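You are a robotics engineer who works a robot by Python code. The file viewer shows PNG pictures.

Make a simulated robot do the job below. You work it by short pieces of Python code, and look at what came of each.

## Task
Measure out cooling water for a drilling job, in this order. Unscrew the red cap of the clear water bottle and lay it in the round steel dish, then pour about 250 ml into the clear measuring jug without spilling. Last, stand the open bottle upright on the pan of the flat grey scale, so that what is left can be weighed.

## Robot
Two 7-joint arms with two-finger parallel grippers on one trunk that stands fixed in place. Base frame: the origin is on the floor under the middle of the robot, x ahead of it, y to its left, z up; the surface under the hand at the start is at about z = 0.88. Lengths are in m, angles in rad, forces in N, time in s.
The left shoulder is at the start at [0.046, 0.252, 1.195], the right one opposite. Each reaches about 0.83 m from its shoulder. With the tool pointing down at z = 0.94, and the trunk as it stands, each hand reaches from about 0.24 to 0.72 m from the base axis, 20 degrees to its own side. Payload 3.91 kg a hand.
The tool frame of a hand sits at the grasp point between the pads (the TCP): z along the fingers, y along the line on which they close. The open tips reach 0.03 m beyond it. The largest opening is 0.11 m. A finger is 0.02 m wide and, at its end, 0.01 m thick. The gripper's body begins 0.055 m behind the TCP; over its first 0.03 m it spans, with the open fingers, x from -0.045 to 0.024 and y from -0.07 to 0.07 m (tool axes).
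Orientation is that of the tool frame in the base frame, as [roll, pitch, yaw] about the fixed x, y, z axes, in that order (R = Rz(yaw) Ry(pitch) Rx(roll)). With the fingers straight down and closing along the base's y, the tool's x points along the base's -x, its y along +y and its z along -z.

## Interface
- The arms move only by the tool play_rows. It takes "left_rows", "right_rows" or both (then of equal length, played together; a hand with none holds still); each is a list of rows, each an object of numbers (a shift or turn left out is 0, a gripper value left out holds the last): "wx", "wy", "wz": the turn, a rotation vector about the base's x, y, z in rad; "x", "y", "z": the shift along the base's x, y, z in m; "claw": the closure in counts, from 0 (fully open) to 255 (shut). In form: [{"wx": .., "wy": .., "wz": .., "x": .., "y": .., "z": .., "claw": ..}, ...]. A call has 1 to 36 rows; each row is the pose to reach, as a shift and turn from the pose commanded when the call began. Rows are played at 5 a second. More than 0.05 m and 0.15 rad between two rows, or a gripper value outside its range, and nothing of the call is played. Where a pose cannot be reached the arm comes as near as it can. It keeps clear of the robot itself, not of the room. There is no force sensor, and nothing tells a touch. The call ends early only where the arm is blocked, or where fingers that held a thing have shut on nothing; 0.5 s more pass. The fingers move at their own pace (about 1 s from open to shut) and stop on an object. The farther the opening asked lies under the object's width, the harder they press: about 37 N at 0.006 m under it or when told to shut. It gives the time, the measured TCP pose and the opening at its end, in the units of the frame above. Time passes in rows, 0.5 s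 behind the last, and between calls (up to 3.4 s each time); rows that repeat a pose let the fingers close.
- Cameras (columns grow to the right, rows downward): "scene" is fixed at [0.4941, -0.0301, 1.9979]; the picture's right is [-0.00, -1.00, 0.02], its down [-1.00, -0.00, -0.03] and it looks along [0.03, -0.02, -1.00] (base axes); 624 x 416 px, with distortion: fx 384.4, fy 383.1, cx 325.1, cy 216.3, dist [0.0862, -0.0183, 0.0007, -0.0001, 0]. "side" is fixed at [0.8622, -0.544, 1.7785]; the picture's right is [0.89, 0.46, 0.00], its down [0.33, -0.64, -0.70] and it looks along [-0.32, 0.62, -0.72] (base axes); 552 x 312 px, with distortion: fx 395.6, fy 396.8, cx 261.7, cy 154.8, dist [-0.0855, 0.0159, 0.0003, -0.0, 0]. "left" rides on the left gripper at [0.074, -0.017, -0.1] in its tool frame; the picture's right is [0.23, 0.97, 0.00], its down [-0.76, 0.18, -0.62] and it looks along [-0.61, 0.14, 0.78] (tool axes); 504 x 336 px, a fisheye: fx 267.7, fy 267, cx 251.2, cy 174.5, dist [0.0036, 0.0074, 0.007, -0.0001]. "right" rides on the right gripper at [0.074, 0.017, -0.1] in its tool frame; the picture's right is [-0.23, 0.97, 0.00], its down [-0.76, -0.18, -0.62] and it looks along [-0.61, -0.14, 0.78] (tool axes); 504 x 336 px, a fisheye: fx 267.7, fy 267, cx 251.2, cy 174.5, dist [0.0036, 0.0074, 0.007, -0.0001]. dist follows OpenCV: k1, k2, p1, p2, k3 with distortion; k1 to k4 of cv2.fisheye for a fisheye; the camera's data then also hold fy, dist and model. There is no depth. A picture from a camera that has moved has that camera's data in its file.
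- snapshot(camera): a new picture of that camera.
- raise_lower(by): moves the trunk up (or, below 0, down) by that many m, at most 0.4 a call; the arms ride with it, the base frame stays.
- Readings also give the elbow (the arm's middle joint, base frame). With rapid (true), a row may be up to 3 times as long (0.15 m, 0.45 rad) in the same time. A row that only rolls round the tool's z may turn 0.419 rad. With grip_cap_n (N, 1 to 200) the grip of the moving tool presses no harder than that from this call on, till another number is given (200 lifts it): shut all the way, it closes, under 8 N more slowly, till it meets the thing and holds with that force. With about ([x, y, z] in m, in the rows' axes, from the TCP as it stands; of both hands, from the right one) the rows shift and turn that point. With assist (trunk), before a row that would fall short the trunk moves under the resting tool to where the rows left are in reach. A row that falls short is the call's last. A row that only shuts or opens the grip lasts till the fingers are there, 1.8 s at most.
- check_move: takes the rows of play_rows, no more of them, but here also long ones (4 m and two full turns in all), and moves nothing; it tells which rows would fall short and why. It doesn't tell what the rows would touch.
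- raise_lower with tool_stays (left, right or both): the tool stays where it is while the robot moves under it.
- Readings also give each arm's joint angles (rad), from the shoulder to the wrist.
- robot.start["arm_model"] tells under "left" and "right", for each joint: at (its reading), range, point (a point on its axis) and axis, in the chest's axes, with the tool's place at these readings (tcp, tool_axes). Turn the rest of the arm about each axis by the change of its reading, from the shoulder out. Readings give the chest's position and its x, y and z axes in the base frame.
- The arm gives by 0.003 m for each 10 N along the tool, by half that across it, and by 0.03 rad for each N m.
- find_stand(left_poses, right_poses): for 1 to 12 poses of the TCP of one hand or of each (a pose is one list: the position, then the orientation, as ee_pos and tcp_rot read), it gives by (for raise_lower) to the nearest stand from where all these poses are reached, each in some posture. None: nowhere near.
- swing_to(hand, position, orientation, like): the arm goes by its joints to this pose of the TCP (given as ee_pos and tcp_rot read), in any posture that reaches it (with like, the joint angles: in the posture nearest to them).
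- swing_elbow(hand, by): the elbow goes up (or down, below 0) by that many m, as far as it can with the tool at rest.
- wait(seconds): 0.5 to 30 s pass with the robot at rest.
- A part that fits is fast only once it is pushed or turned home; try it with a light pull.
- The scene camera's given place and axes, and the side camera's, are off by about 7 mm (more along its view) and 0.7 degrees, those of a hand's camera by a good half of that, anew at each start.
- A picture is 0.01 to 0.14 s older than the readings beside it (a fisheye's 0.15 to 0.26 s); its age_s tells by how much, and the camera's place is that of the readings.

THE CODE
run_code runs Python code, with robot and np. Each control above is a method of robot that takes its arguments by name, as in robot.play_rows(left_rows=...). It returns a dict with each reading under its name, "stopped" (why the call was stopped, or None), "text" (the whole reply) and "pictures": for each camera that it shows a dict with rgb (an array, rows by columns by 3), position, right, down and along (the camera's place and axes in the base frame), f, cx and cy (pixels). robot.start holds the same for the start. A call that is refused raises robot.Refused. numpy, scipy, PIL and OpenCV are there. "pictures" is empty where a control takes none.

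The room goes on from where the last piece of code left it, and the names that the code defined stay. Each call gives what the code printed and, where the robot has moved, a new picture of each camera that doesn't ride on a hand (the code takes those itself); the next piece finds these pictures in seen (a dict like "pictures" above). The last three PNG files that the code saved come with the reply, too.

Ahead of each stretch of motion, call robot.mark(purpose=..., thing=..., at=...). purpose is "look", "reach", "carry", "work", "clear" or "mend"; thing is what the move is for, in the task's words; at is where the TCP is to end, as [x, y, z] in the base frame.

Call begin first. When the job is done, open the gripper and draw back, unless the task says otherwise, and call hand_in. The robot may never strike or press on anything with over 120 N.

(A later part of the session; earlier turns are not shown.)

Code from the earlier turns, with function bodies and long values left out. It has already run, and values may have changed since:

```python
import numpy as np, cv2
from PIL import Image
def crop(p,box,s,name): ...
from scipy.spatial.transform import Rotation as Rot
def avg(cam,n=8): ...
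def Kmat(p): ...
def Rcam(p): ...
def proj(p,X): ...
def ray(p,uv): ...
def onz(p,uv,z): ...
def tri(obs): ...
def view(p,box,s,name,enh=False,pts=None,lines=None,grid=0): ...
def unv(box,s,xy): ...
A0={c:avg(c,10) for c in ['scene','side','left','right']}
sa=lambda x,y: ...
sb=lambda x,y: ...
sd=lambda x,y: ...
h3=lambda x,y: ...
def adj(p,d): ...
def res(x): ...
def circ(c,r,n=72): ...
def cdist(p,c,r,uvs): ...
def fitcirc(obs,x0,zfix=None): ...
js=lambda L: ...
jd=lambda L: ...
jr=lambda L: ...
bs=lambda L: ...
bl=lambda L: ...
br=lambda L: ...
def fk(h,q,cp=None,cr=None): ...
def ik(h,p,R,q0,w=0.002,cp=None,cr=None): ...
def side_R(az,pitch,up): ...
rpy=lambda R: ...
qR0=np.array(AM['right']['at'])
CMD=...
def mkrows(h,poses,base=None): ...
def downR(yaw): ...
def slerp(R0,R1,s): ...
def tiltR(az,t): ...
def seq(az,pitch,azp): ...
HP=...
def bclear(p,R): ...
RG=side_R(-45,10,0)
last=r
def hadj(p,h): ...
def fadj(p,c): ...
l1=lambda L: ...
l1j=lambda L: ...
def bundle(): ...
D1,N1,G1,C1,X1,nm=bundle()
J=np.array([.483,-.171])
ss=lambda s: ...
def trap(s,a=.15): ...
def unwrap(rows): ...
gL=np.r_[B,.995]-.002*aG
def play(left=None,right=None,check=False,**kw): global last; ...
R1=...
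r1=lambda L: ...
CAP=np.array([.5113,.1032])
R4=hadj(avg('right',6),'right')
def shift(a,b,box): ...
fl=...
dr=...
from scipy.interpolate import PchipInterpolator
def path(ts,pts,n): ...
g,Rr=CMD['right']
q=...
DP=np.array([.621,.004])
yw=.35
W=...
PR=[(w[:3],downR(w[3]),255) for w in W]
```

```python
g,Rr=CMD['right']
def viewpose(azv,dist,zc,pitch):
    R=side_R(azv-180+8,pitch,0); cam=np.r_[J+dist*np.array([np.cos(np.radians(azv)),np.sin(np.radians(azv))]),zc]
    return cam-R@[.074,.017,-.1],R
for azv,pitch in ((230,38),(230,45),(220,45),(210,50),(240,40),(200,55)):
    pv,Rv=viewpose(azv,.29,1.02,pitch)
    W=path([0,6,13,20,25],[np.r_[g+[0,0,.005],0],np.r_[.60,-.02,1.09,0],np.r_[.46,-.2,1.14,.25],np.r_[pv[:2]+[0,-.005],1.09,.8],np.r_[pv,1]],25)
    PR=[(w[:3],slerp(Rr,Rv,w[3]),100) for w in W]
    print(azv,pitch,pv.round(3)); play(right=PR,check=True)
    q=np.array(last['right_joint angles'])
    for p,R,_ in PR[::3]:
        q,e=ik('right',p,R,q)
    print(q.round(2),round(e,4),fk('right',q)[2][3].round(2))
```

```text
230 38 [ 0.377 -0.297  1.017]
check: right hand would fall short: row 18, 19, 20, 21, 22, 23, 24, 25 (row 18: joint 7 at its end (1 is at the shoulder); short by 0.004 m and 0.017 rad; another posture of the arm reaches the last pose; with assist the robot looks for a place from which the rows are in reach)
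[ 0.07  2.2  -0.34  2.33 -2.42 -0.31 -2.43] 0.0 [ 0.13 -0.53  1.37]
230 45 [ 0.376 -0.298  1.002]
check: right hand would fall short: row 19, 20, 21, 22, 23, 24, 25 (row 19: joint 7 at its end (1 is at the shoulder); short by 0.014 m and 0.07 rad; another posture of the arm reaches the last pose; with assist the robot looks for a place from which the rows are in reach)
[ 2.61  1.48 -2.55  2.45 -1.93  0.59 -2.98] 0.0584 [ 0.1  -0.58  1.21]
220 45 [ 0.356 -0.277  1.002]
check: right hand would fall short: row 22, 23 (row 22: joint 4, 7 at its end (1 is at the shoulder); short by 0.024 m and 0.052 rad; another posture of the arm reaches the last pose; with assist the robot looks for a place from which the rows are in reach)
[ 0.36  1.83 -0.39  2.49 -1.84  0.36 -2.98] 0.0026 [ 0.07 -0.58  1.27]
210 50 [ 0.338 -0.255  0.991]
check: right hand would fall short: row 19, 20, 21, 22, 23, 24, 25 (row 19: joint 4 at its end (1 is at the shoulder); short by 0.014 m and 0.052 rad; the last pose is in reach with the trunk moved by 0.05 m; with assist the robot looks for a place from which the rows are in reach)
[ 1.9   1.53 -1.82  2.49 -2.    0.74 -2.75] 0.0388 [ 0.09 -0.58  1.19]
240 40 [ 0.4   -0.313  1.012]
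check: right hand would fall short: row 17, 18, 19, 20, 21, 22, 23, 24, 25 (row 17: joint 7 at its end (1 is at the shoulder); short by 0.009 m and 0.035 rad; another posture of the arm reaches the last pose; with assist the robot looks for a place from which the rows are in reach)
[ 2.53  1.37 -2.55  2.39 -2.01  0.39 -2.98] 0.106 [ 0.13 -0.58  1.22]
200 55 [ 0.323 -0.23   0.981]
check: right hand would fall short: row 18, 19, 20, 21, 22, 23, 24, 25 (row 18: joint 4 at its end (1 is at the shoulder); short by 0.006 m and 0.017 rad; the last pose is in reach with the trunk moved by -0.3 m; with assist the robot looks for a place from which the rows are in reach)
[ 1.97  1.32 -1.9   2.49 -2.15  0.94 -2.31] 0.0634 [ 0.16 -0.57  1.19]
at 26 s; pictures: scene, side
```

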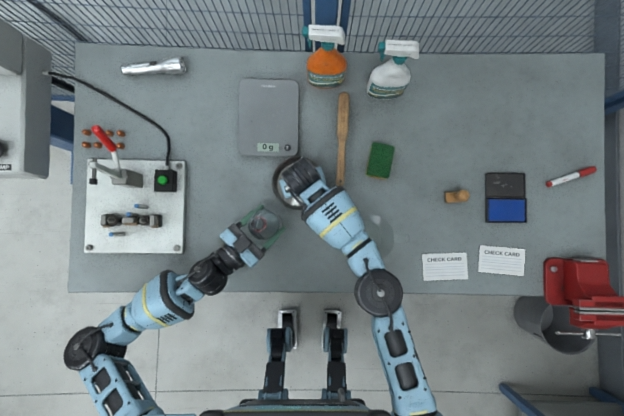

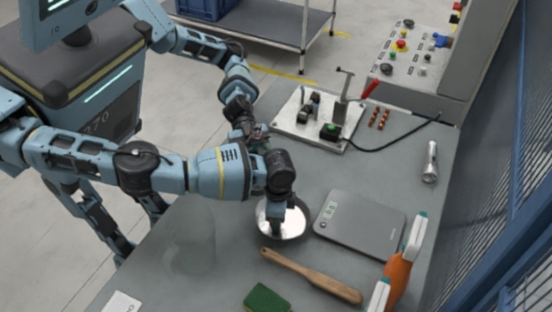

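```python
from scipy.optimize import minimize
from scipy.ndimage import distance_transform_edt, map_coordinates
mask=np.ones((336,504),np.uint8)
for poly in ([(190,900),(250,745),(275,722),(360,540),(440,440),(480,432),(515,510),(440,735),(1180,610),(1060,400),(1058,312),(1115,310),(1220,385),(1350,560),(1440,715),(1512,830),(1512,1008),(150,1008)],):
    cv2.fillPoly(mask,[(np.array(poly)/3).astype(np.int32)],0)
mp=np.pad(mask,300); sdf=distance_transform_edt(mp)-distance_transform_edt(1-mp)
camT=np.array([[-.2277,.9737,0],[-.7611,-.1785,-.6237],[-.6074,-.1415,.7817]])
def rcam(p,R):
    q={k:v for k,v in A0['right'].items()}; q['position']=p+R@[.074,.017,-.1]
    q['right'],q['down'],q['along']=(R@camT.T).T; return q
KP=np.vstack([circ((*J,.885),.05,8),circ((*J,.925),.053,8),circ((*J,1.025),.03,4),[[J[0]+.01,J[1]+.015,1.06]]])
HPR=HP*[1,-1,1]
def cost(q,verbose=False):
    p,R,pts=fk('right',q); c=rcam(p,R); uv=proj(c,KP); s=map_coordinates(sdf,[uv[:,1]+300,uv[:,0]+300],order=1,mode='nearest')
    v=c['position']-np.r_[J,.92]; d=np.linalg.norm(v); az=np.degrees(np.arctan2(v[1],v[0]))%360; el=np.degrees(np.arcsin(v[2]/d))
    X=p+HPR@R.T; cj=np.minimum(np.linalg.norm(X[:,:2]-J,axis=1)-.06,np.linalg.norm(X[:,:2]-J-[0,-.085],axis=1)-.015).min(); cz=X[:,2].min()-.885
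    if verbose: print(q.round(2),p.round(3),np.round(rpy(R),2),'z',R[:,2].round(2),'x',R[:,0].round(2),'d %.3f az %.0f el %.0f cj %.3f cz %.3f'%(d,az,el,cj,cz),s.min().round(0),pts[3].round(2))
    return (np.maximum(8-s,0)**2).sum()*.02+((d-.24)/.04)**2+(max(abs(az-200)-20,0)/8)**2+(max(el-12,0)/10)**2+(max(.05-cj,0)/.004)**2+(max(.045-cz,0)/.004)**2+.03*((q-qR0)**2).sum()
bnds=[(.5,2.7),(-.1,1.4),(-2.3,0),(.6,2.33),(-2.55,0),(.5,1.85),(-2.7,1.5)]
rng=np.random.default_rng(0); sols=[]
for k in range(14):
    q0=np.array([1.8,1.1,-1.8,2.2,-1.9,.9,-2.2])+rng.normal(0,.25,7); q0[6]=rng.uniform(-2.7,1.2)
    s=minimize(cost,np.clip(q0,*np.array(bnds).T),bounds=bnds,method='L-BFGS-B',options=dict(maxiter=120)); sols.append((s.fun,s.x))
sols.sort(key=lambda a:a[0])
for f,q in sols[:8]: print(round(f,2),end=' '); cost(q,True)
```

```text
2.81 [ 2.06  1.4  -2.3   1.94  0.    1.07  1.5 ] [ 0.342 -0.268  0.998] [ 1.75  1.04 -2.92] z [-0.07  0.99 -0.09] x [-0.49 -0.11 -0.86] d 0.278 az 228 el 7 cj 0.049 cz 0.043 5.0 [ 0.13 -0.58  1.19]
7.06 [ 2.32  1.4  -2.3   2.16 -0.85  0.95  1.5 ] [ 0.33  -0.263  0.977] [-2.92  0.79 -1.06] z [-0.14  0.71 -0.69] x [ 0.34 -0.61 -0.71] d 0.260 az 239 el 16 cj 0.048 cz 0.061 4.0 [ 0.13 -0.58  1.21]
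8.09 [ 2.06  0.28 -1.81  2.33 -1.85  1.69 -2.22] [ 0.331 -0.075  0.983] [-2.72 -0.03 -2.01] z [ 0.36 -0.2  -0.91] x [-0.42 -0.91  0.03] d 0.283 az 167 el 32 cj 0.050 cz 0.044 7.0 [ 0.37 -0.32  1.23]
8.09 [ 2.06  0.28 -1.81  2.33 -1.85  1.69 -2.22] [ 0.331 -0.075  0.983] [-2.72 -0.03 -2.01] z [ 0.36 -0.2  -0.91] x [-0.42 -0.91  0.03] d 0.283 az 167 el 32 cj 0.050 cz 0.044 7.0 [ 0.37 -0.32  1.23]
8.6 [ 2.64  1.4  -2.3   2.33 -1.85  1.2  -2.26] [ 0.415 -0.357  1.031] [-3.12  0.43 -3.05] z [ 0.42  0.01 -0.91] x [-0.91 -0.08 -0.41] d 0.304 az 225 el 34 cj 0.048 cz 0.118 6.0 [ 0.12 -0.58  1.23]
8.87 [ 2.04  0.37 -1.85  2.33 -2.04  1.41 -1.82] [ 0.353 -0.048  0.97 ] [-2.94  0.33 -2.4 ] z [ 0.37  0.07 -0.93] x [-0.7  -0.64 -0.32] d 0.269 az 160 el 25 cj 0.050 cz 0.045 5.0 [ 0.37 -0.35  1.22]
8.88 [ 2.24  0.3  -2.02  2.33 -2.    1.22 -1.72] [ 0.353 -0.047  0.969] [-2.94  0.34 -2.4 ] z [ 0.37  0.07 -0.93] x [-0.7  -0.63 -0.33] d 0.269 az 160 el 25 cj 0.049 cz 0.045 5.0 [ 0.36 -0.33  1.28]
10.97 [ 1.91  1.4  -1.45  2.33 -1.84  1.46 -2.3 ] [ 0.41  -0.358  1.048] [-3.05  0.38 -3.03] z [ 0.38 -0.05 -0.93] x [-0.92 -0.1  -0.37] d 0.315 az 224 el 37 cj 0.048 cz 0.129 5.0 [ 0.13 -0.58  1.2 ]
at 26 s; pictures: none, as the robot has not moved
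```

```python
mask=np.ones((336,504),np.uint8)
cv2.fillPoly(mask,[np.array([(63,300),(83,248),(140,238),(168,171),(180,163),(189,138),(203,133),(213,162),(203,233),(328,217),(303,135),(303,111),(320,111),(330,135),(343,137),(380,205),(443,195),(478,250),(504,277),(504,336),(50,336)],np.int32)],0)
mp=np.pad(mask,300); sdf=distance_transform_edt(mp)-distance_transform_edt(1-mp)
HPR=np.array([[0,y,z] for y in(-.04,.04) for z in(.03,0,-.05)]+[[.1,.017,-.085],[.1,.017,-.12],[-.045,.07,-.055],[-.045,-.07,-.055],[.024,.07,-.055],[.024,-.07,-.055]])
bnds=[(.5,2.75),(.6,1.7),(-2.4,0),(.6,2.36),(-2.55,-1.2),(.6,1.85),(-2.7,-1)]
sols=[]
for k in range(6):
    q0=np.array([2.3,1.3,-2.1,2.3,-1.85,1.1,-2.26])+rng.normal(0,.12,7)
    s=minimize(cost,np.clip(q0,*np.array(bnds).T),bounds=bnds,method='L-BFGS-B',options=dict(maxiter=150)); sols.append((s.fun,s.x))
sols.sort(key=lambda a:a[0])
for f,q in sols[:6]: print(round(f,2),end=' '); cost(q,True)
pv,Rv,_=fk('right',sols[0][1]); print(proj(rcam(pv,Rv),KP).round(0).tolist())
W=path([0,6,13,19,25],[np.r_[g+[0,0,.005],0],np.r_[.605,-.02,1.08,0],np.r_[.52,-.21,1.12,.3],np.r_[pv[:2]+[.015,0],1.07,.8],np.r_[pv,1]],25)
PR=[(w[:3],slerp(Rr,Rv,w[3]),135) for w in W]; play(right=PR,check=True)
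```

```text
0.83 [ 1.88  1.58 -1.89  2.36 -2.19  0.6  -2.17] [ 0.41  -0.324  0.964] [2.73 0.67 3.05] z [ 0.6   0.35 -0.72] x [-0.78  0.07 -0.62] d 0.267 az 221 el 16 cj 0.050 cz 0.045 8.0 [ 0.07 -0.59  1.18]
0.83 [ 1.88  1.58 -1.89  2.36 -2.19  0.6  -2.17] [ 0.41  -0.324  0.964] [2.73 0.67 3.05] z [ 0.6   0.35 -0.72] x [-0.78  0.07 -0.62] d 0.267 az 221 el 16 cj 0.050 cz 0.045 8.0 [ 0.07 -0.59  1.18]
0.83 [ 1.92  1.58 -1.93  2.36 -2.23  0.6  -2.14] [ 0.412 -0.329  0.963] [2.75 0.69 3.06] z [ 0.62  0.33 -0.71] x [-0.77  0.07 -0.64] d 0.267 az 222 el 16 cj 0.050 cz 0.045 8.0 [ 0.07 -0.59  1.18]
0.83 [ 1.92  1.58 -1.93  2.36 -2.23  0.6  -2.14] [ 0.412 -0.329  0.963] [2.75 0.69 3.06] z [ 0.62  0.33 -0.71] x [-0.77  0.07 -0.64] d 0.267 az 222 el 16 cj 0.050 cz 0.045 8.0 [ 0.07 -0.59  1.18]
0.84 [ 1.78  1.57 -1.79  2.36 -2.36  0.68 -2.04] [ 0.419 -0.344  0.961] [2.84 0.71 3.05] z [ 0.65  0.24 -0.73] x [-0.76  0.07 -0.65] d 0.265 az 223 el 15 cj 0.050 cz 0.045 8.0 [ 0.07 -0.59  1.18]
8.59 [ 2.43  1.46 -2.11  2.36 -1.39  0.79 -2.7 ] [ 0.388 -0.251  1.052] [ 2.62  0.54 -2.91] z [ 0.32  0.58 -0.74] x [-0.84 -0.19 -0.51] d 0.298 az 215 el 36 cj 0.048 cz 0.128 5.0 [ 0.11 -0.58  1.21]
[[342.0, 80.0], [369.0, 63.0], [390.0, 41.0], [394.0, 21.0], [373.0, 16.0], [337.0, 36.0], [315.0, 66.0], [320.0, 82.0], [361.0, 109.0], [390.0, 91.0], [415.0, 69.0], [423.0, 50.0], [405.0, 48.0], [365.0, 71.0], [337.0, 102.0], [339.0, 115.0], [421.0, 183.0], [457.0, 161.0], [460.0, 166.0], [417.0, 191.0], [458.0, 203.0]]
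check: every row is in reach
at 26 s; pictures: scene, side
```

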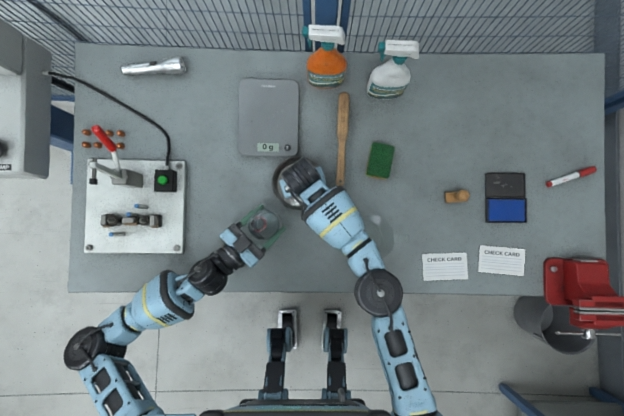

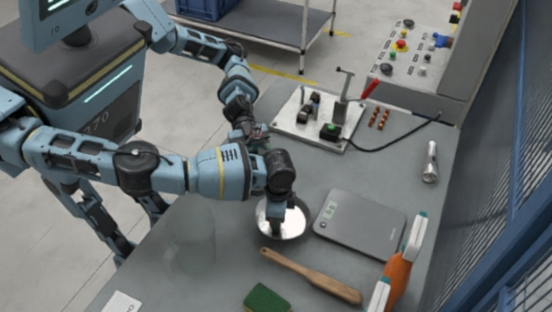

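```python
pv,Rv,_=fk('right',sols[2][1]); pv=pv+[0,-.003,.003]
W=path([0,6,13,18,24],[np.r_[g+[0,0,.007],0],np.r_[.612,-.012,1.08,0],np.r_[.51,-.23,1.125,.3],np.r_[pv[:2]+[.012,0],1.07,.8],np.r_[pv,1]],24)
PR=[(g+[0,0,.006],Rr,255),(g+[0,0,.006],Rr,135)]+[(w[:3],slerp(Rr,Rv,w[3]),135) for w in W]
def cyl(X,c,r,zt): return np.hypot(np.maximum(np.linalg.norm(X[:,:2]-c,axis=1)-r,0),np.maximum(X[:,2]-zt,0)).min()
cl=np.array([[cyl(p+HPR@R.T,J,.066,1.027),cyl(p+HPR@R.T,J+[0,-.085],.016,1.02),cyl(p+HPR@R.T,CAP,.04,1.125),cyl(p+HPR@R.T,np.array([.60,-.42]),.035,.97)] for p,R,_ in PR])
print(cl.min(0).round(3),np.linalg.norm(np.diff(W[:,:3],axis=0),axis=1).max())
if cl.min()>.035 and play(right=PR,check=True):
    robot.mark(purpose='clear',thing='red cap',at=[float(v) for v in pv])
    play(right=PR)
    R6=hadj(avg('right',16),'right'); SD6=fadj(avg('side',12),'side'); SC6=fadj(avg('scene',12),'scene')
    view(R6,(0,0,504,336),2,'a.png',grid=20)
    view(R6,(300,0,504,215),6,'b.png',enh=(3,97),grid=10)
    view(SD6,(215,100,335,260),7,'c.png',enh=(0.5,99.5),grid=10)
```

```text
[0.06  0.047 0.036 0.137] 0.044373974691436155
check: every row is in reach
stopped: None
t: 31.9
left_ee_pos: [0.5124, 0.1001, 0.9958]
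left_tcp_rot: [3.117, 1.392, 2.332]
left_grip_width: 0.069
left_joint angles: [1.042, 0.862, -1.056, 2.093, 0.185, -0.375, 0.829]
left_elbow: [0.2039, 0.4853, 1.0201]
right_ee_pos: [0.4106, -0.3326, 0.9643]
right_tcp_rot: [2.749, 0.689, 3.059]
right_grip_width: 0.0516
right_joint angles: [1.545, 1.592, -1.559, 2.354, -2.22, 0.59, -2.157]
right_elbow: [0.0667, -0.5863, 1.1881]
right joints allow a turn about the tool's z of: [5.061, -0.698]
chest position: [0.0271, -0.0007, 1.2009]
at 32 s; pictures: scene, side, a.png, b.png, c.png
```

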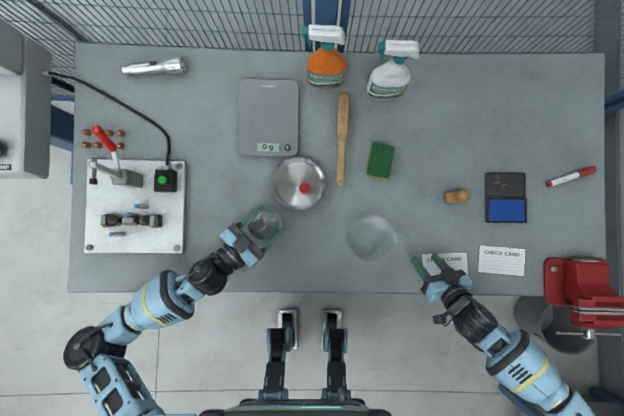

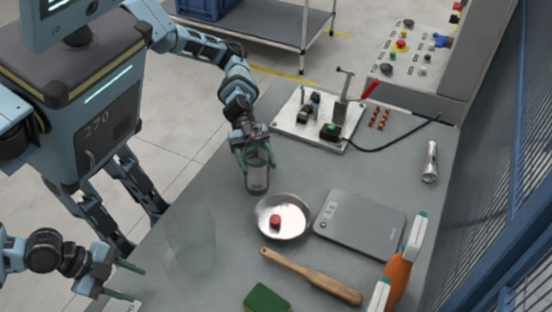

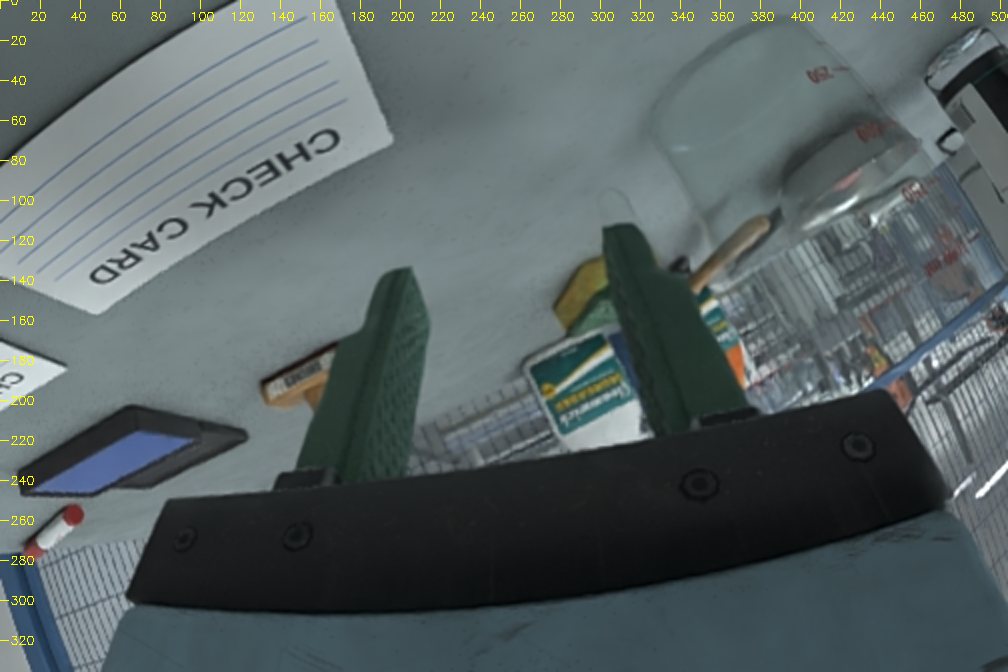

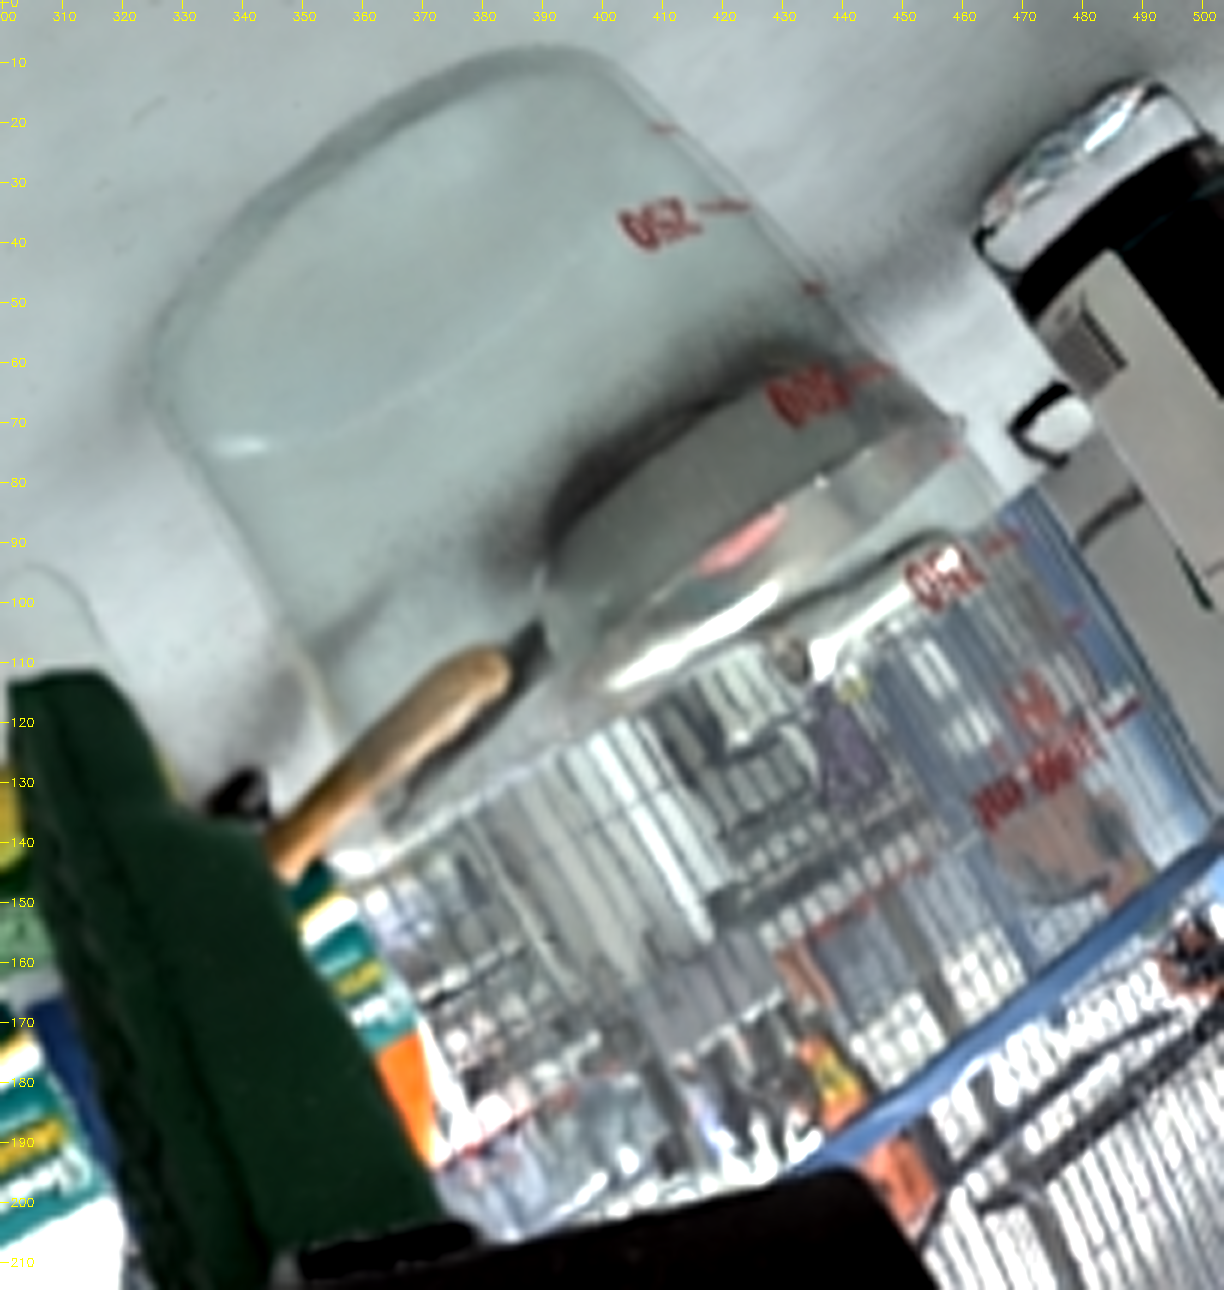

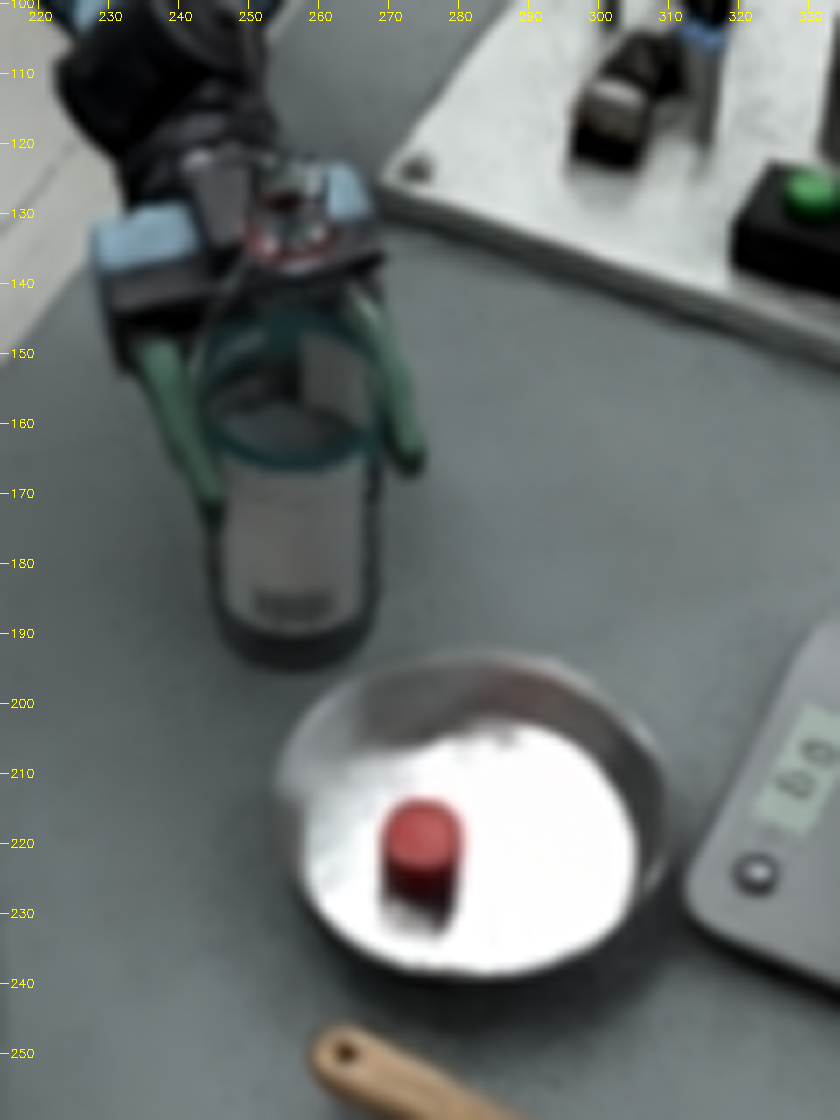

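```python
r6=lambda L:[unv((300,0),6,q) for q in L]
bot=fitcirc([(C1['scene'],js([(430,233),(560,300),(620,440),(570,580),(425,645)])),
 (C1['side'],jd([(255,710),(300,815),(450,885),(580,840),(648,730)])),
 (C1['right'],jr([(630,155),(510,185),(750,195),(805,260),(440,265)])),
 (R6,r6([(160,310),(230,210),(330,125),(440,65),(540,44)]))],[.48,-.17,.885,.048]);print('bot',bot)
def oncyl(p,uv,c,rf,far=False):
    d=ray(p,uv); t=np.linspace(.02,1.6,32000); X=p['position']+t[:,None]*d
    ins=np.where(np.linalg.norm(X[:,:2]-c,axis=1)<rf(X[:,2]))[0]
    return None if not len(ins) else X[ins[-1] if far else ins[0]]
rj=lambda z:np.interp(z,[.885,1.025],[.0505,.0592])
for v,q in [(125,(655,125)),(250,(702,206)),(375,(805,288)),(500,(850,378)),(750,(985,550)),(1000,(1105,724))]:
    X=oncyl(R6,r6([q])[0],J,rj); print(v,None if X is None else X.round(4))
for v,q in [(250,(660,224)),(500,(808,397)),(750,(942,580))]: print('num',v,oncyl(R6,r6([q])[0],J,rj).round(4))
def rect(p,img=None,s=6000,zr=(.865,.975),w=.075):
    u=np.r_[J,0]-np.r_[p['position'][:2],0]; u/=np.linalg.norm(u); rt=np.array([u[1],-u[0],0])
    xs=np.arange(-w,w,1/s); zs=np.arange(zr[1],zr[0],-1/s); XX,ZZ=np.meshgrid(xs,zs)
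    X=np.r_[J,0]+XX[...,None]*rt+ZZ[...,None]*[0,0,1]; uv=proj(p,X.reshape(-1,3)).reshape(*XX.shape,2).astype(np.float32)
    out=cv2.remap((p['rgbf'] if img is None else img).astype(np.float32),uv[...,0],uv[...,1],cv2.INTER_CUBIC,borderMode=cv2.BORDER_REPLICATE)
    def to(Y):
        d=np.atleast_2d(Y)-p['position']; t=((np.r_[J,0]-p['position'])@u)/(d@u); Z=p['position']+d*t[:,None]
        return np.c_[((Z-np.r_[J,0])@rt+w)*s,(zr[1]-Z[:,2])*s]
    return out,to
def norm8(a,pc=(2,98)):
    lo,hi=np.percentile(a,pc[0],axis=(0,1)),np.percentile(a,pc[1],axis=(0,1)); return np.ascontiguousarray(np.clip((a-lo)/(hi-lo)*255,0,255).astype(np.uint8))
a,to=rect(R6,s=5000,zr=(.86,1.07),w=.09); a=norm8(a)
for z in(.885,1.025):
    for q in to(circ((*J,z),rj(z))): cv2.circle(a,(int(q[0]),int(q[1])),1,(255,255,0),-1)
Image.fromarray(a).save('a.png')
rb=lambda z:np.full_like(z,.0365)
B0=np.array([.5135,.1005])
print('water far edge',oncyl(C1['side'],bs([(370,550)])[0],B0,rb,True),oncyl(C1['left'],bl([(410,637)])[0],B0,rb,True),oncyl(R1,r1([(500,487)])[0],CAP,rb,True),oncyl(R4,unv((140,40),5,(555,202)),CAP,rb,True),oncyl(R4,unv((140,40),5,(560,283)),CAP,rb,True))
view(R6,(450,0,504,150),8,'b.png',enh=(1,99),grid=10)
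```

```text
bot (array([ 0.4829, -0.1727,  0.8809,  0.049 ]), np.float64(0.74))
125 [ 0.4338 -0.1561  0.9001]
250 [ 0.431  -0.1641  0.9166]
375 [ 0.4315 -0.1565  0.9327]
500 [ 0.429  -0.1644  0.9478]
750 [ 0.4273 -0.1637  0.9759]
1000 [ 0.4258 -0.1631  1.0023]
num 250 [ 0.4306 -0.1748  0.9178]
num 500 [ 0.4287 -0.175   0.9482]
num 750 [ 0.427  -0.1756  0.9767]
water far edge [0.49622341 0.13263012 0.96630224] [0.54999029 0.10104717 0.97006618] [0.52135812 0.13828065 0.9089673 ] [0.54261024 0.12193467 0.90670433] [0.5420529  0.12283947 0.96498093]
at 32 s; pictures: a.png, b.png
```

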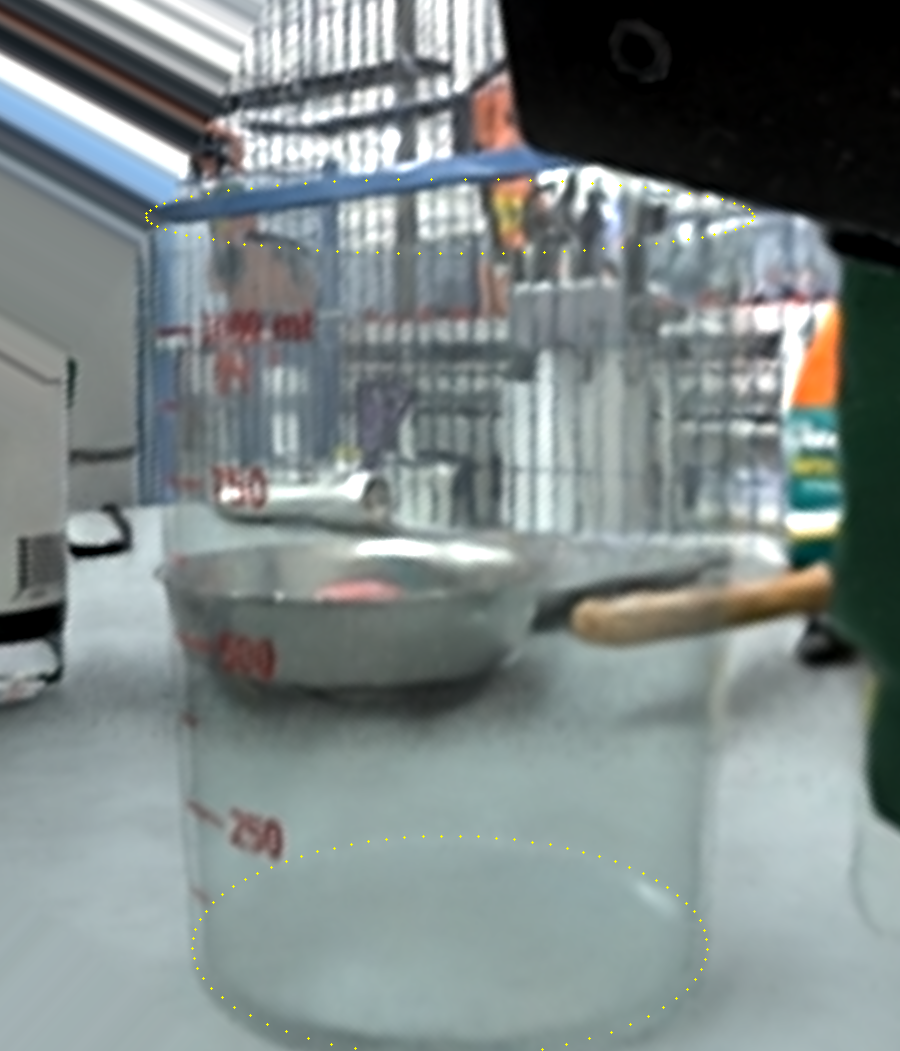

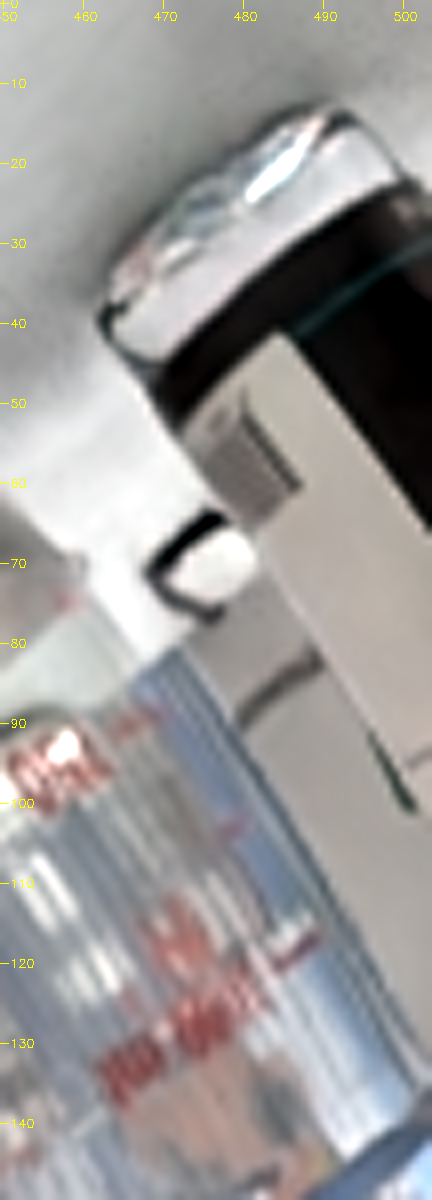

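```python
Z0=.883
prof=np.array([(0,.031),(.008,.037),(.02,.038),(.05,.037),(.09,.0352),(.115,.036),(.137,.038),(.155,.038),(.168,.0355),(.18,.0305),(.192,.024),(.204,.017),(.211,.0135),(.241,.0135)])
L=[circ((B0[0],B0[1],Z0+h),r,60) for h,r in prof]
view(C1['side'],(225,112,290,202),10,'a.png',enh=(0.5,99.5),lines=L)
view(C1['L1'],(195,0,315,165),7,'b.png',lines=L,enh=(1,99))
view(C1['right'],(350,70,460,180),8,'c.png',enh=(.5,99.5),lines=L[5:])
st=.001; gx,gy,gh=np.meshgrid(np.arange(-.04,.04,st)+st/2,np.arange(-.04,.04,st)+st/2,np.arange(.003,.241,st)+st/2,indexing='ij')
ins=np.hypot(gx,gy)<np.interp(gh,*prof.T)-np.where(gh>.21,.002,.0008); vx,vh=gx[ins]+rng.uniform(-.0005,.0005,ins.sum()),gh[ins]
print('cap',ins.sum()/1e3,'fill',(vh<.083).sum()/1e3,(vh<.137).sum()/1e3)
def keep(t):
    t=np.radians(t); return ((vh*np.cos(t)-vx*np.sin(t))<(.241*np.cos(t)-.0115*np.sin(t))).sum()/1e3
print({t:round(keep(t)) for t in list(range(60,80,5))+list(range(80,104,1))})
```

```text
cap 766.884 fill 326.716 538.688
{60: 753, 65: 736, 70: 707, 75: 657, 80: 551, 81: 521, 82: 489, 83: 456, 84: 423, 85: 389, 86: 355, 87: 320, 88: 287, 89: 253, 90: 220, 91: 189, 92: 158, 93: 129, 94: 102, 95: 78, 96: 57, 97: 41, 98: 31, 99: 23, 100: 17, 101: 13, 102: 9, 103: 6}
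at 32 s; pictures: a.png, b.png, c.png
```

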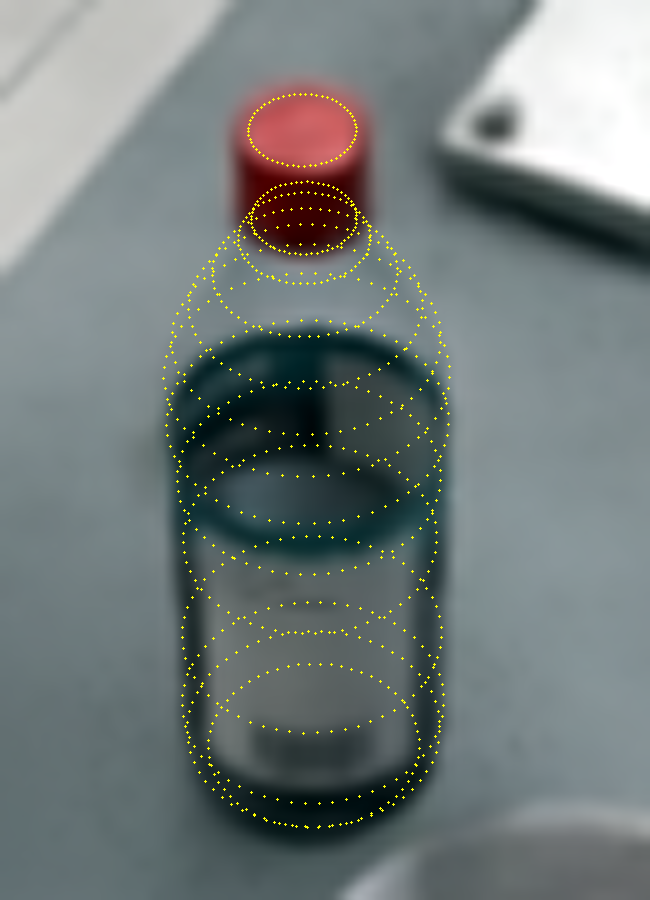

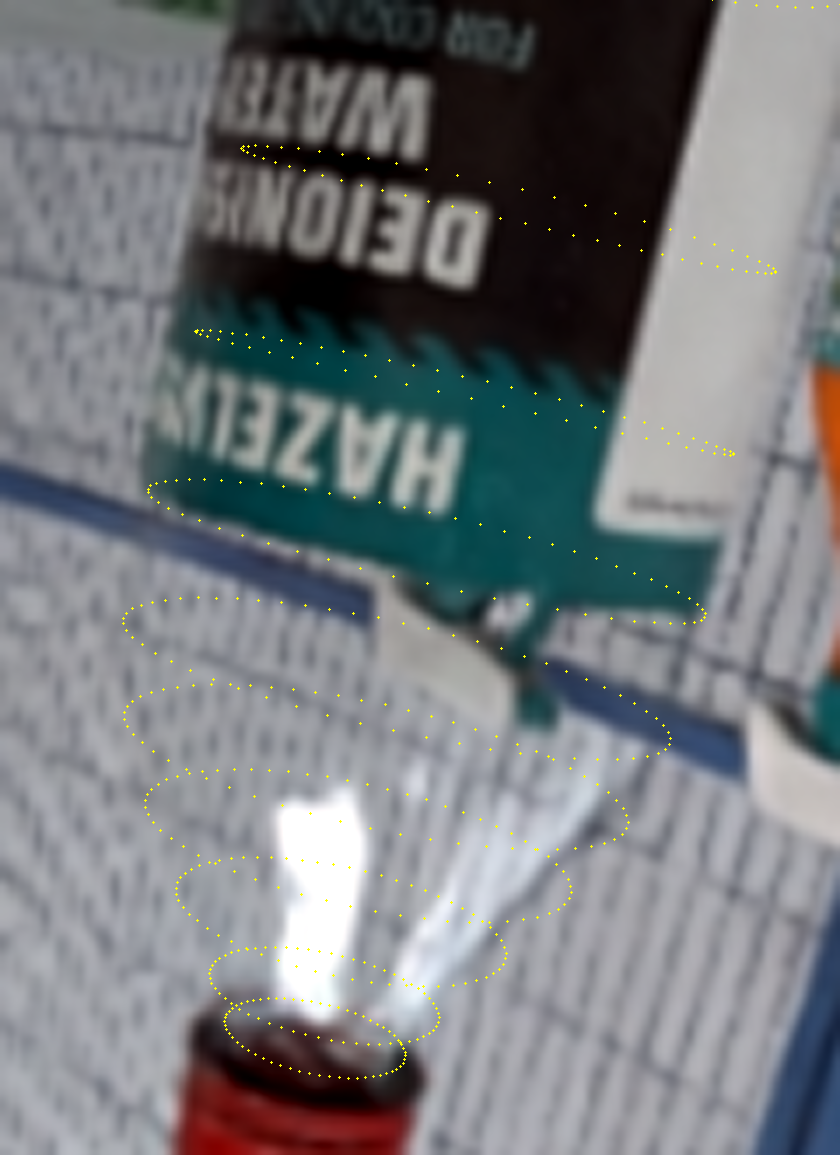

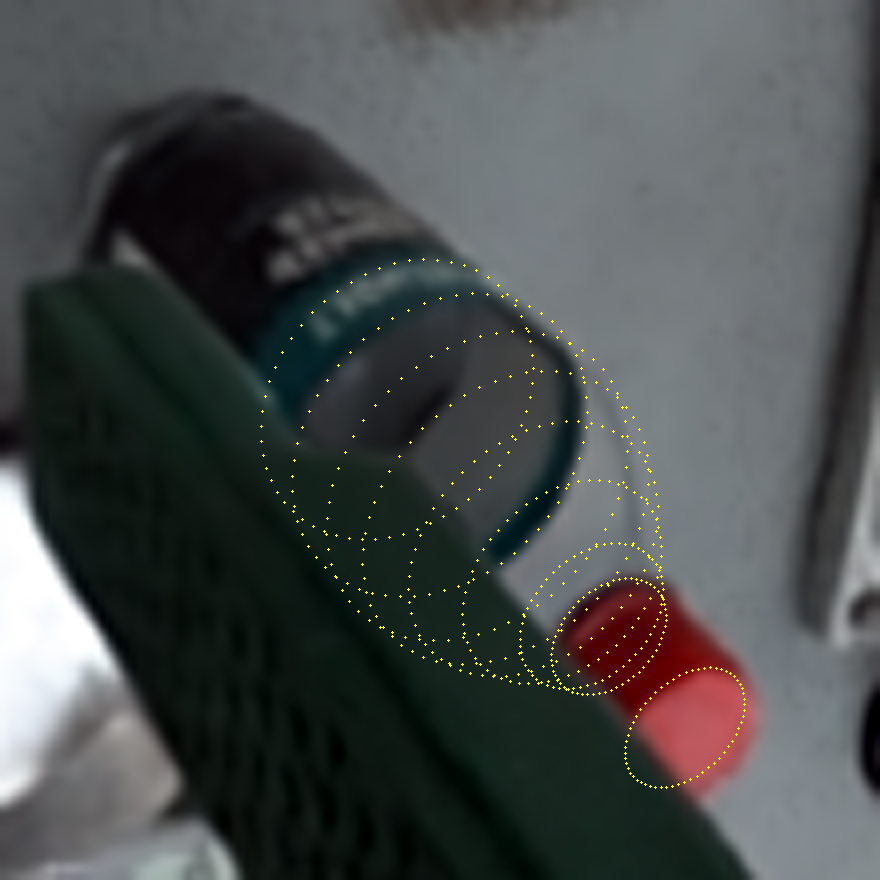

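```python
prof=np.array([(0,.031),(.008,.037),(.02,.0383),(.137,.0383),(.15,.0375),(.165,.034),(.18,.028),(.192,.022),(.204,.016),(.211,.0135),(.241,.0135)])
ins=np.hypot(gx,gy)<np.interp(gh,*prof.T)-np.where(gh>.21,.002,.0008); vx,vh=gx[ins]+rng.uniform(-.0005,.0005,ins.sum()),gh[ins]
print('cap',ins.sum()/1e3,'fill',(vh<.082).sum()/1e3,{t:round(keep(t)) for t in range(82,100)})
J=np.array([.483,-.1715])
mT=RG.T@(np.array([.5118,.1025,1.124])-gL); bT=RG.T@np.array([0,0,1.])
BP=np.vstack([circ((.5118,.1025,Z0+h),np.interp(h,*prof.T)+(.0035 if .21<h<.222 else 0),24) for h in np.arange(0,.2411,.004)]); BPT=(BP-gL)@RG
AZP=-35; aP=side_R(AZP,0,0)[:,2]; dP=np.array([aP[1],-aP[0],0]); RP0=side_R(AZP,10,0)
def pourpose(t):
    R=tiltR(AZP,t)@RP0
    off=np.interp(t,[50,65,76,86,100],[.05,.03,.02,.018,.018]); z=np.interp(t,[50,65,76,86,92,100],[1.14,1.10,1.076,1.061,1.057,1.054])
    return np.r_[J,z]-off*dP-R@mT,R
RIM=np.vstack([circ((*J,z),rj(z),120) for z in(1.025,1.015,1.0,.98)]+[[[J[0]+dx,J[1]+.072-abs(dx)*.7,1.025] for dx in np.linspace(-.02,.02,9)]])
from scipy.spatial.distance import cdist as pd_
def clr(p,R):
    X=np.vstack([p+BPT@R.T,p+HP@R.T]); return [pd_(X,RIM).min(),cyl(X,np.array([.635,.02]),.077,.922),X[:,2].min()-Z0]
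for t in(50,65,76,82,86,90,95,99): print(t,pourpose(t)[0].round(3),np.round(clr(*pourpose(t)),3))
ts=[0,5,10,16,19,23]
W=path(ts,[np.r_[gL,-45,0],np.r_[gL+[.002,-.008,.05],-44,1],np.r_[.535,.03,1.068,-39,17],np.r_[pourpose(50)[0],AZP,50],np.r_[pourpose(65)[0],AZP,65],np.r_[pourpose(77)[0],AZP,77]],23)
PL=[(w[:3],tiltR(w[3],w[4])@side_R(w[3],10,0)) for w in W]
print(np.c_[W,[clr(*ps) for ps in PL]].round(3))
play(left=PL+[pourpose(t) for t in(85,92,99)],check=True)
```

```text
cap 793.104 fill 342.732 {82: 507, 83: 473, 84: 439, 85: 404, 86: 369, 87: 334, 88: 300, 89: 265, 90: 232, 91: 199, 92: 168, 93: 137, 94: 109, 95: 84, 96: 62, 97: 44, 98: 31, 99: 22}
50 [ 0.57  -0.051  1.057] [0.013 0.039 0.078]
65 [ 0.569 -0.052  1.045] [0.023 0.046 0.085]
76 [ 0.568 -0.054  1.044] [0.016 0.062 0.097]
82 [ 0.568 -0.052  1.048] [0.014 0.067 0.1  ]
86 [ 0.568 -0.052  1.051] [0.012 0.068 0.102]
90 [ 0.569 -0.052  1.058] [0.014 0.073 0.105]
95 [ 0.568 -0.052  1.067] [0.016 0.081 0.109]
99 [ 0.568 -0.053  1.074] [0.018 0.089 0.113]
[[  0.513   0.101   0.999 -44.949   0.044   0.137   0.033   0.004]
 [  0.513   0.099   1.01  -44.808   0.171   0.134   0.032   0.014]
 [  0.513   0.098   1.023 -44.592   0.377   0.131   0.031   0.028]
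 [  0.514   0.096   1.036 -44.317   0.655   0.128   0.032   0.04 ]
 [  0.515   0.093   1.045 -44.      1.      0.126   0.034   0.049]
 [  0.516   0.087   1.051 -43.395   2.263   0.121   0.034   0.055]
 [  0.52    0.075   1.058 -42.386   4.976   0.11    0.031   0.06 ]
 [  0.525   0.06    1.063 -41.18    8.659   0.098   0.031   0.065]
 [  0.53    0.044   1.067 -39.982  12.827   0.086   0.032   0.068]
 [  0.535   0.03    1.068 -39.     17.      0.076   0.032   0.069]
 [  0.541   0.015   1.068 -38.145  21.508   0.068   0.031   0.069]
 [  0.548  -0.002   1.066 -37.248  26.808   0.061   0.031   0.07 ]
 [  0.556  -0.02    1.064 -36.396  32.602   0.053   0.032   0.071]
 [  0.563  -0.035   1.062 -35.679  38.597   0.042   0.033   0.072]
 [  0.568  -0.046   1.059 -35.185  44.495   0.025   0.036   0.075]
 [  0.57   -0.051   1.057 -35.     50.      0.013   0.039   0.078]
 [  0.569  -0.052   1.052 -35.     55.361   0.006   0.041   0.08 ]
 [  0.569  -0.052   1.047 -35.     60.582   0.014   0.043   0.082]
 [  0.569  -0.052   1.045 -35.     65.      0.023   0.046   0.085]
 [  0.568  -0.053   1.045 -35.     69.01    0.023   0.052   0.091]
 [  0.568  -0.053   1.045 -35.     72.898   0.019   0.058   0.097]
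 [  0.568  -0.053   1.045 -35.     75.837   0.017   0.062   0.098]
 [  0.568  -0.053   1.045 -35.     77.      0.015   0.064   0.097]]
check: every row is in reach
at 32 s; pictures: scene, side
```

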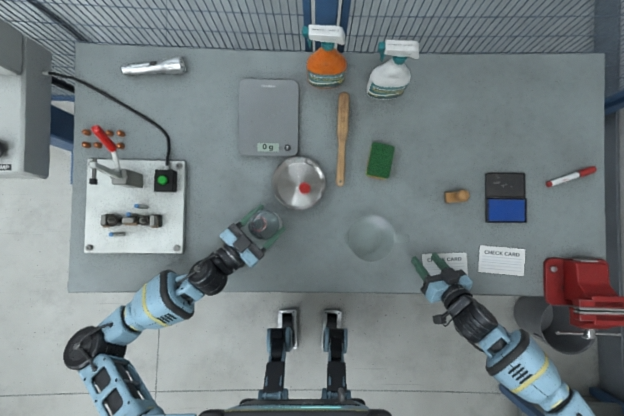

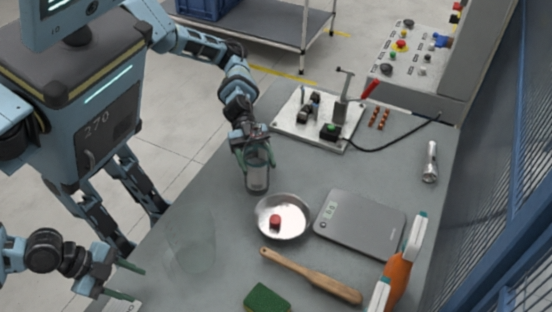

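```python
HP=np.array([[x,y,z] for x in(-.01,.01) for y in(-.05,.05) for z in np.arange(-.05,.031,.01)]+[[.1,-.017+dy,z] for dy in(-.025,.025) for z in(-.08,-.12)]+[[x,y,z] for x in(-.045,.024) for y in np.linspace(-.07,.07,15) for z in(-.055,-.085)])
def pourpose(t):
    R=tiltR(AZP,t)@RP0
    off=np.interp(t,[50,65,76,86,100],[.05,.031,.021,.018,.018]); z=np.interp(t,[50,65,76,86,92,100],[1.153,1.113,1.082,1.064,1.058,1.054])
    return np.r_[J,z]-off*dP-R@mT,R
W=path(ts,[np.r_[gL,-45,0],np.r_[gL+[.002,-.008,.05],-44,1],np.r_[.535,.03,1.074,-39,17],np.r_[pourpose(50)[0],AZP,50],np.r_[pourpose(65)[0],AZP,65],np.r_[pourpose(76)[0],AZP,76]],26)
PL=[(w[:3],tiltR(w[3],w[4])@side_R(w[3],10,0)) for w in W]
c=np.array([clr(*ps) for ps in PL]); print(c[3:].min(0))
if c[:,0].min()>.015 and play(left=PL,check=True):
    robot.mark(purpose='carry',thing='clear water bottle',at=[float(v) for v in PL[-1][0]])
    play(left=PL)
    R7=hadj(avg('right',12),'right'); SD7=fadj(avg('side',10),'side'); SC7=fadj(avg('scene',10),'scene'); L7=hadj(avg('left',6),'left')
    def curL(): return np.array(last['left_ee_pos']),Rot.from_euler('xyz',last['left_tcp_rot']).as_matrix()
    def blines():
        p,R=curL(); return [p+((circ((.5118,.1025,Z0+h),r,30)-gL)@RG)@R.T for h,r in[(0,.031),(.137,.0383),(.219,.0166),(.241,.0135)]]+[circ((*J,1.025),.059)]
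    view(SD7,(150,150,330,290),6,'a.png',enh=(1,97),lines=blines())
    view(SC7,(270,150,410,270),8,'b.png',enh=(1,99),lines=blines())
    view(L7,(0,0,504,336),2,'c.png',grid=20)
```

```text
[0.00967148 0.03115046 0.03403639]
at 32 s; pictures: none, as the robot has not moved
```

```python
def clr2(p,R):
    a=pd_(p+BPT@R.T,RIM); b=pd_(p+HP@R.T,RIM); i,j=np.unravel_index(b.argmin(),b.shape); return round(a.min(),3),round(b.min(),3),HP[i].round(3),(p+R@HP[i]).round(3),RIM[j].round(3)
for w,ps in zip(W[14:],PL[14:]): print(w.round(3),clr2(*ps))
for t in (86,92,97): print(t,clr2(*pourpose(t)))
```

```text
[  0.558  -0.024   1.073 -36.186  34.209] (np.float64(0.076), np.float64(0.063), array([-0.045, -0.07 , -0.055]), array([ 0.468, -0.068,  1.078]), array([ 0.483, -0.1  ,  1.025]))
[  0.564  -0.037   1.072 -35.587  39.518] (np.float64(0.067), np.float64(0.048), array([-0.045, -0.07 , -0.055]), array([ 0.475, -0.082,  1.069]), array([ 0.483, -0.1  ,  1.025]))
[  0.568  -0.047   1.071 -35.171  44.716] (np.float64(0.06), np.float64(0.036), array([-0.045, -0.07 , -0.055]), array([ 0.479, -0.092,  1.06 ]), array([ 0.483, -0.1  ,  1.025]))
[  0.57   -0.051   1.07  -35.001  49.597] (np.float64(0.055), np.float64(0.027), array([-0.045, -0.07 , -0.055]), array([ 0.482, -0.095,  1.051]), array([ 0.483, -0.1  ,  1.025]))
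[  0.569  -0.051   1.067 -35.     54.352] (np.float64(0.05), np.float64(0.018), array([-0.045, -0.07 , -0.055]), array([ 0.483, -0.094,  1.042]), array([ 0.483, -0.1  ,  1.025]))
[  0.569  -0.051   1.063 -35.     59.113] (np.float64(0.045), np.float64(0.01), array([-0.045, -0.07 , -0.055]), array([ 0.484, -0.092,  1.031]), array([ 0.483, -0.1  ,  1.025]))
[  0.569  -0.051   1.059 -35.     63.333] (np.float64(0.039), np.float64(0.011), array([-0.045, -0.07 , -0.055]), array([ 0.486, -0.09 ,  1.021]), array([ 0.483, -0.1  ,  1.025]))
[  0.569  -0.052   1.057 -35.     66.705] (np.float64(0.034), np.float64(0.016), array([-0.045, -0.06 , -0.055]), array([ 0.489, -0.085,  1.023]), array([ 0.483, -0.1  ,  1.025]))
[  0.569  -0.052   1.054 -35.     70.031] (np.float64(0.03), np.float64(0.019), array([-0.045, -0.06 , -0.055]), array([ 0.49 , -0.084,  1.016]), array([ 0.483, -0.1  ,  1.025]))
[  0.568  -0.052   1.052 -35.     73.018] (np.float64(0.025), np.float64(0.022), array([-0.045, -0.05 , -0.055]), array([ 0.493, -0.08 ,  1.02 ]), array([ 0.483, -0.1  ,  1.025]))
[  0.568  -0.053   1.051 -35.     75.172] (np.float64(0.022), np.float64(0.024), array([-0.045, -0.05 , -0.055]), array([ 0.493, -0.079,  1.016]), array([ 0.483, -0.1  ,  1.025]))
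[  0.568  -0.053   1.05  -35.     76.   ] (np.float64(0.021), np.float64(0.025), array([-0.045, -0.05 , -0.055]), array([ 0.493, -0.079,  1.015]), array([ 0.483, -0.1  ,  1.025]))
86 (np.float64(0.015), np.float64(0.032), array([-0.045, -0.04 , -0.055]), array([ 0.498, -0.072,  1.018]), array([ 0.483, -0.1  ,  1.025]))
92 (np.float64(0.015), np.float64(0.036), array([-0.045, -0.03 , -0.055]), array([ 0.5  , -0.069,  1.03 ]), array([ 0.483, -0.1  ,  1.025]))
97 (np.float64(0.017), np.float64(0.039), array([-0.045, -0.03 , -0.055]), array([ 0.502, -0.067,  1.034]), array([ 0.483, -0.1  ,  1.025]))
at 32 s; pictures: none, as the robot has not moved
```

```python
AZP=-45; aP=side_R(AZP,0,0)[:,2]; dP=np.array([aP[1],-aP[0],0]); RP0=side_R(AZP,10,0)
W=path(ts,[np.r_[gL,-45,0],np.r_[gL+[.002,-.008,.05],-45,1],np.r_[.542,.025,1.076,-45,17],np.r_[pourpose(50)[0]+[.002,.004,.003],AZP,50],np.r_[pourpose(65)[0]+[.001,.003,.002],AZP,65],np.r_[pourpose(76)[0],AZP,76]],26)
PL=[(w[:3],tiltR(w[3],w[4])@side_R(w[3],10,0)) for w in W]
c=np.array([clr(*ps) for ps in PL]); print(c[3:].min(0))
def curL(): return np.array(last['left_ee_pos']),Rot.from_euler('xyz',last['left_tcp_rot']).as_matrix()
def blines():
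    p,R=curL(); return [p+((circ((.5118,.1025,Z0+h),r,30)-gL)@RG)@R.T for h,r in[(0,.031),(.137,.0383),(.219,.0166),(.241,.0135)]]+[circ((*J,1.025),.059)]
if c[:,0].min()>.015 and play(left=PL+[pourpose(t) for t in(85,92,99)],check=True):
    robot.mark(purpose='carry',thing='clear water bottle',at=[float(v) for v in PL[-1][0]])
    play(left=PL)
    R7=hadj(avg('right',12),'right'); SD7=fadj(avg('side',10),'side'); SC7=fadj(avg('scene',10),'scene'); L7=hadj(avg('left',6),'left')
    view(SD7,(150,150,330,290),6,'a.png',enh=(1,97),lines=blines())
    view(SC7,(270,150,410,270),8,'b.png',enh=(1,99),lines=blines())
    view(L7,(0,0,504,336),2,'c.png',grid=20)
```

```text
[0.01945    0.03110211 0.03380761]
check: every row is in reach
stopped: None
t: 37.5
left_ee_pos: [0.5884, -0.07, 1.051]
left_tcp_rot: [1.614, 0.245, 0.963]
left_grip_width: 0.0691
left_joint angles: [1.518, 0.342, -1.492, 1.724, -0.325, -0.752, 0.201]
left_elbow: [0.3435, 0.3375, 1.0705]
right_ee_pos: [0.4125, -0.3312, 0.9651]
right_tcp_rot: [2.751, 0.692, 3.057]
right_grip_width: 0.0516
right_joint angles: [1.545, 1.592, -1.557, 2.354, -2.218, 0.59, -2.159]
right_elbow: [0.0668, -0.5857, 1.1886]
left joints allow a turn about the tool's z of: [4.363, -3.142]
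chest position: [0.0273, -0.0001, 1.2033]
at 38 s; pictures: scene, side, a.png, b.png, c.png
```

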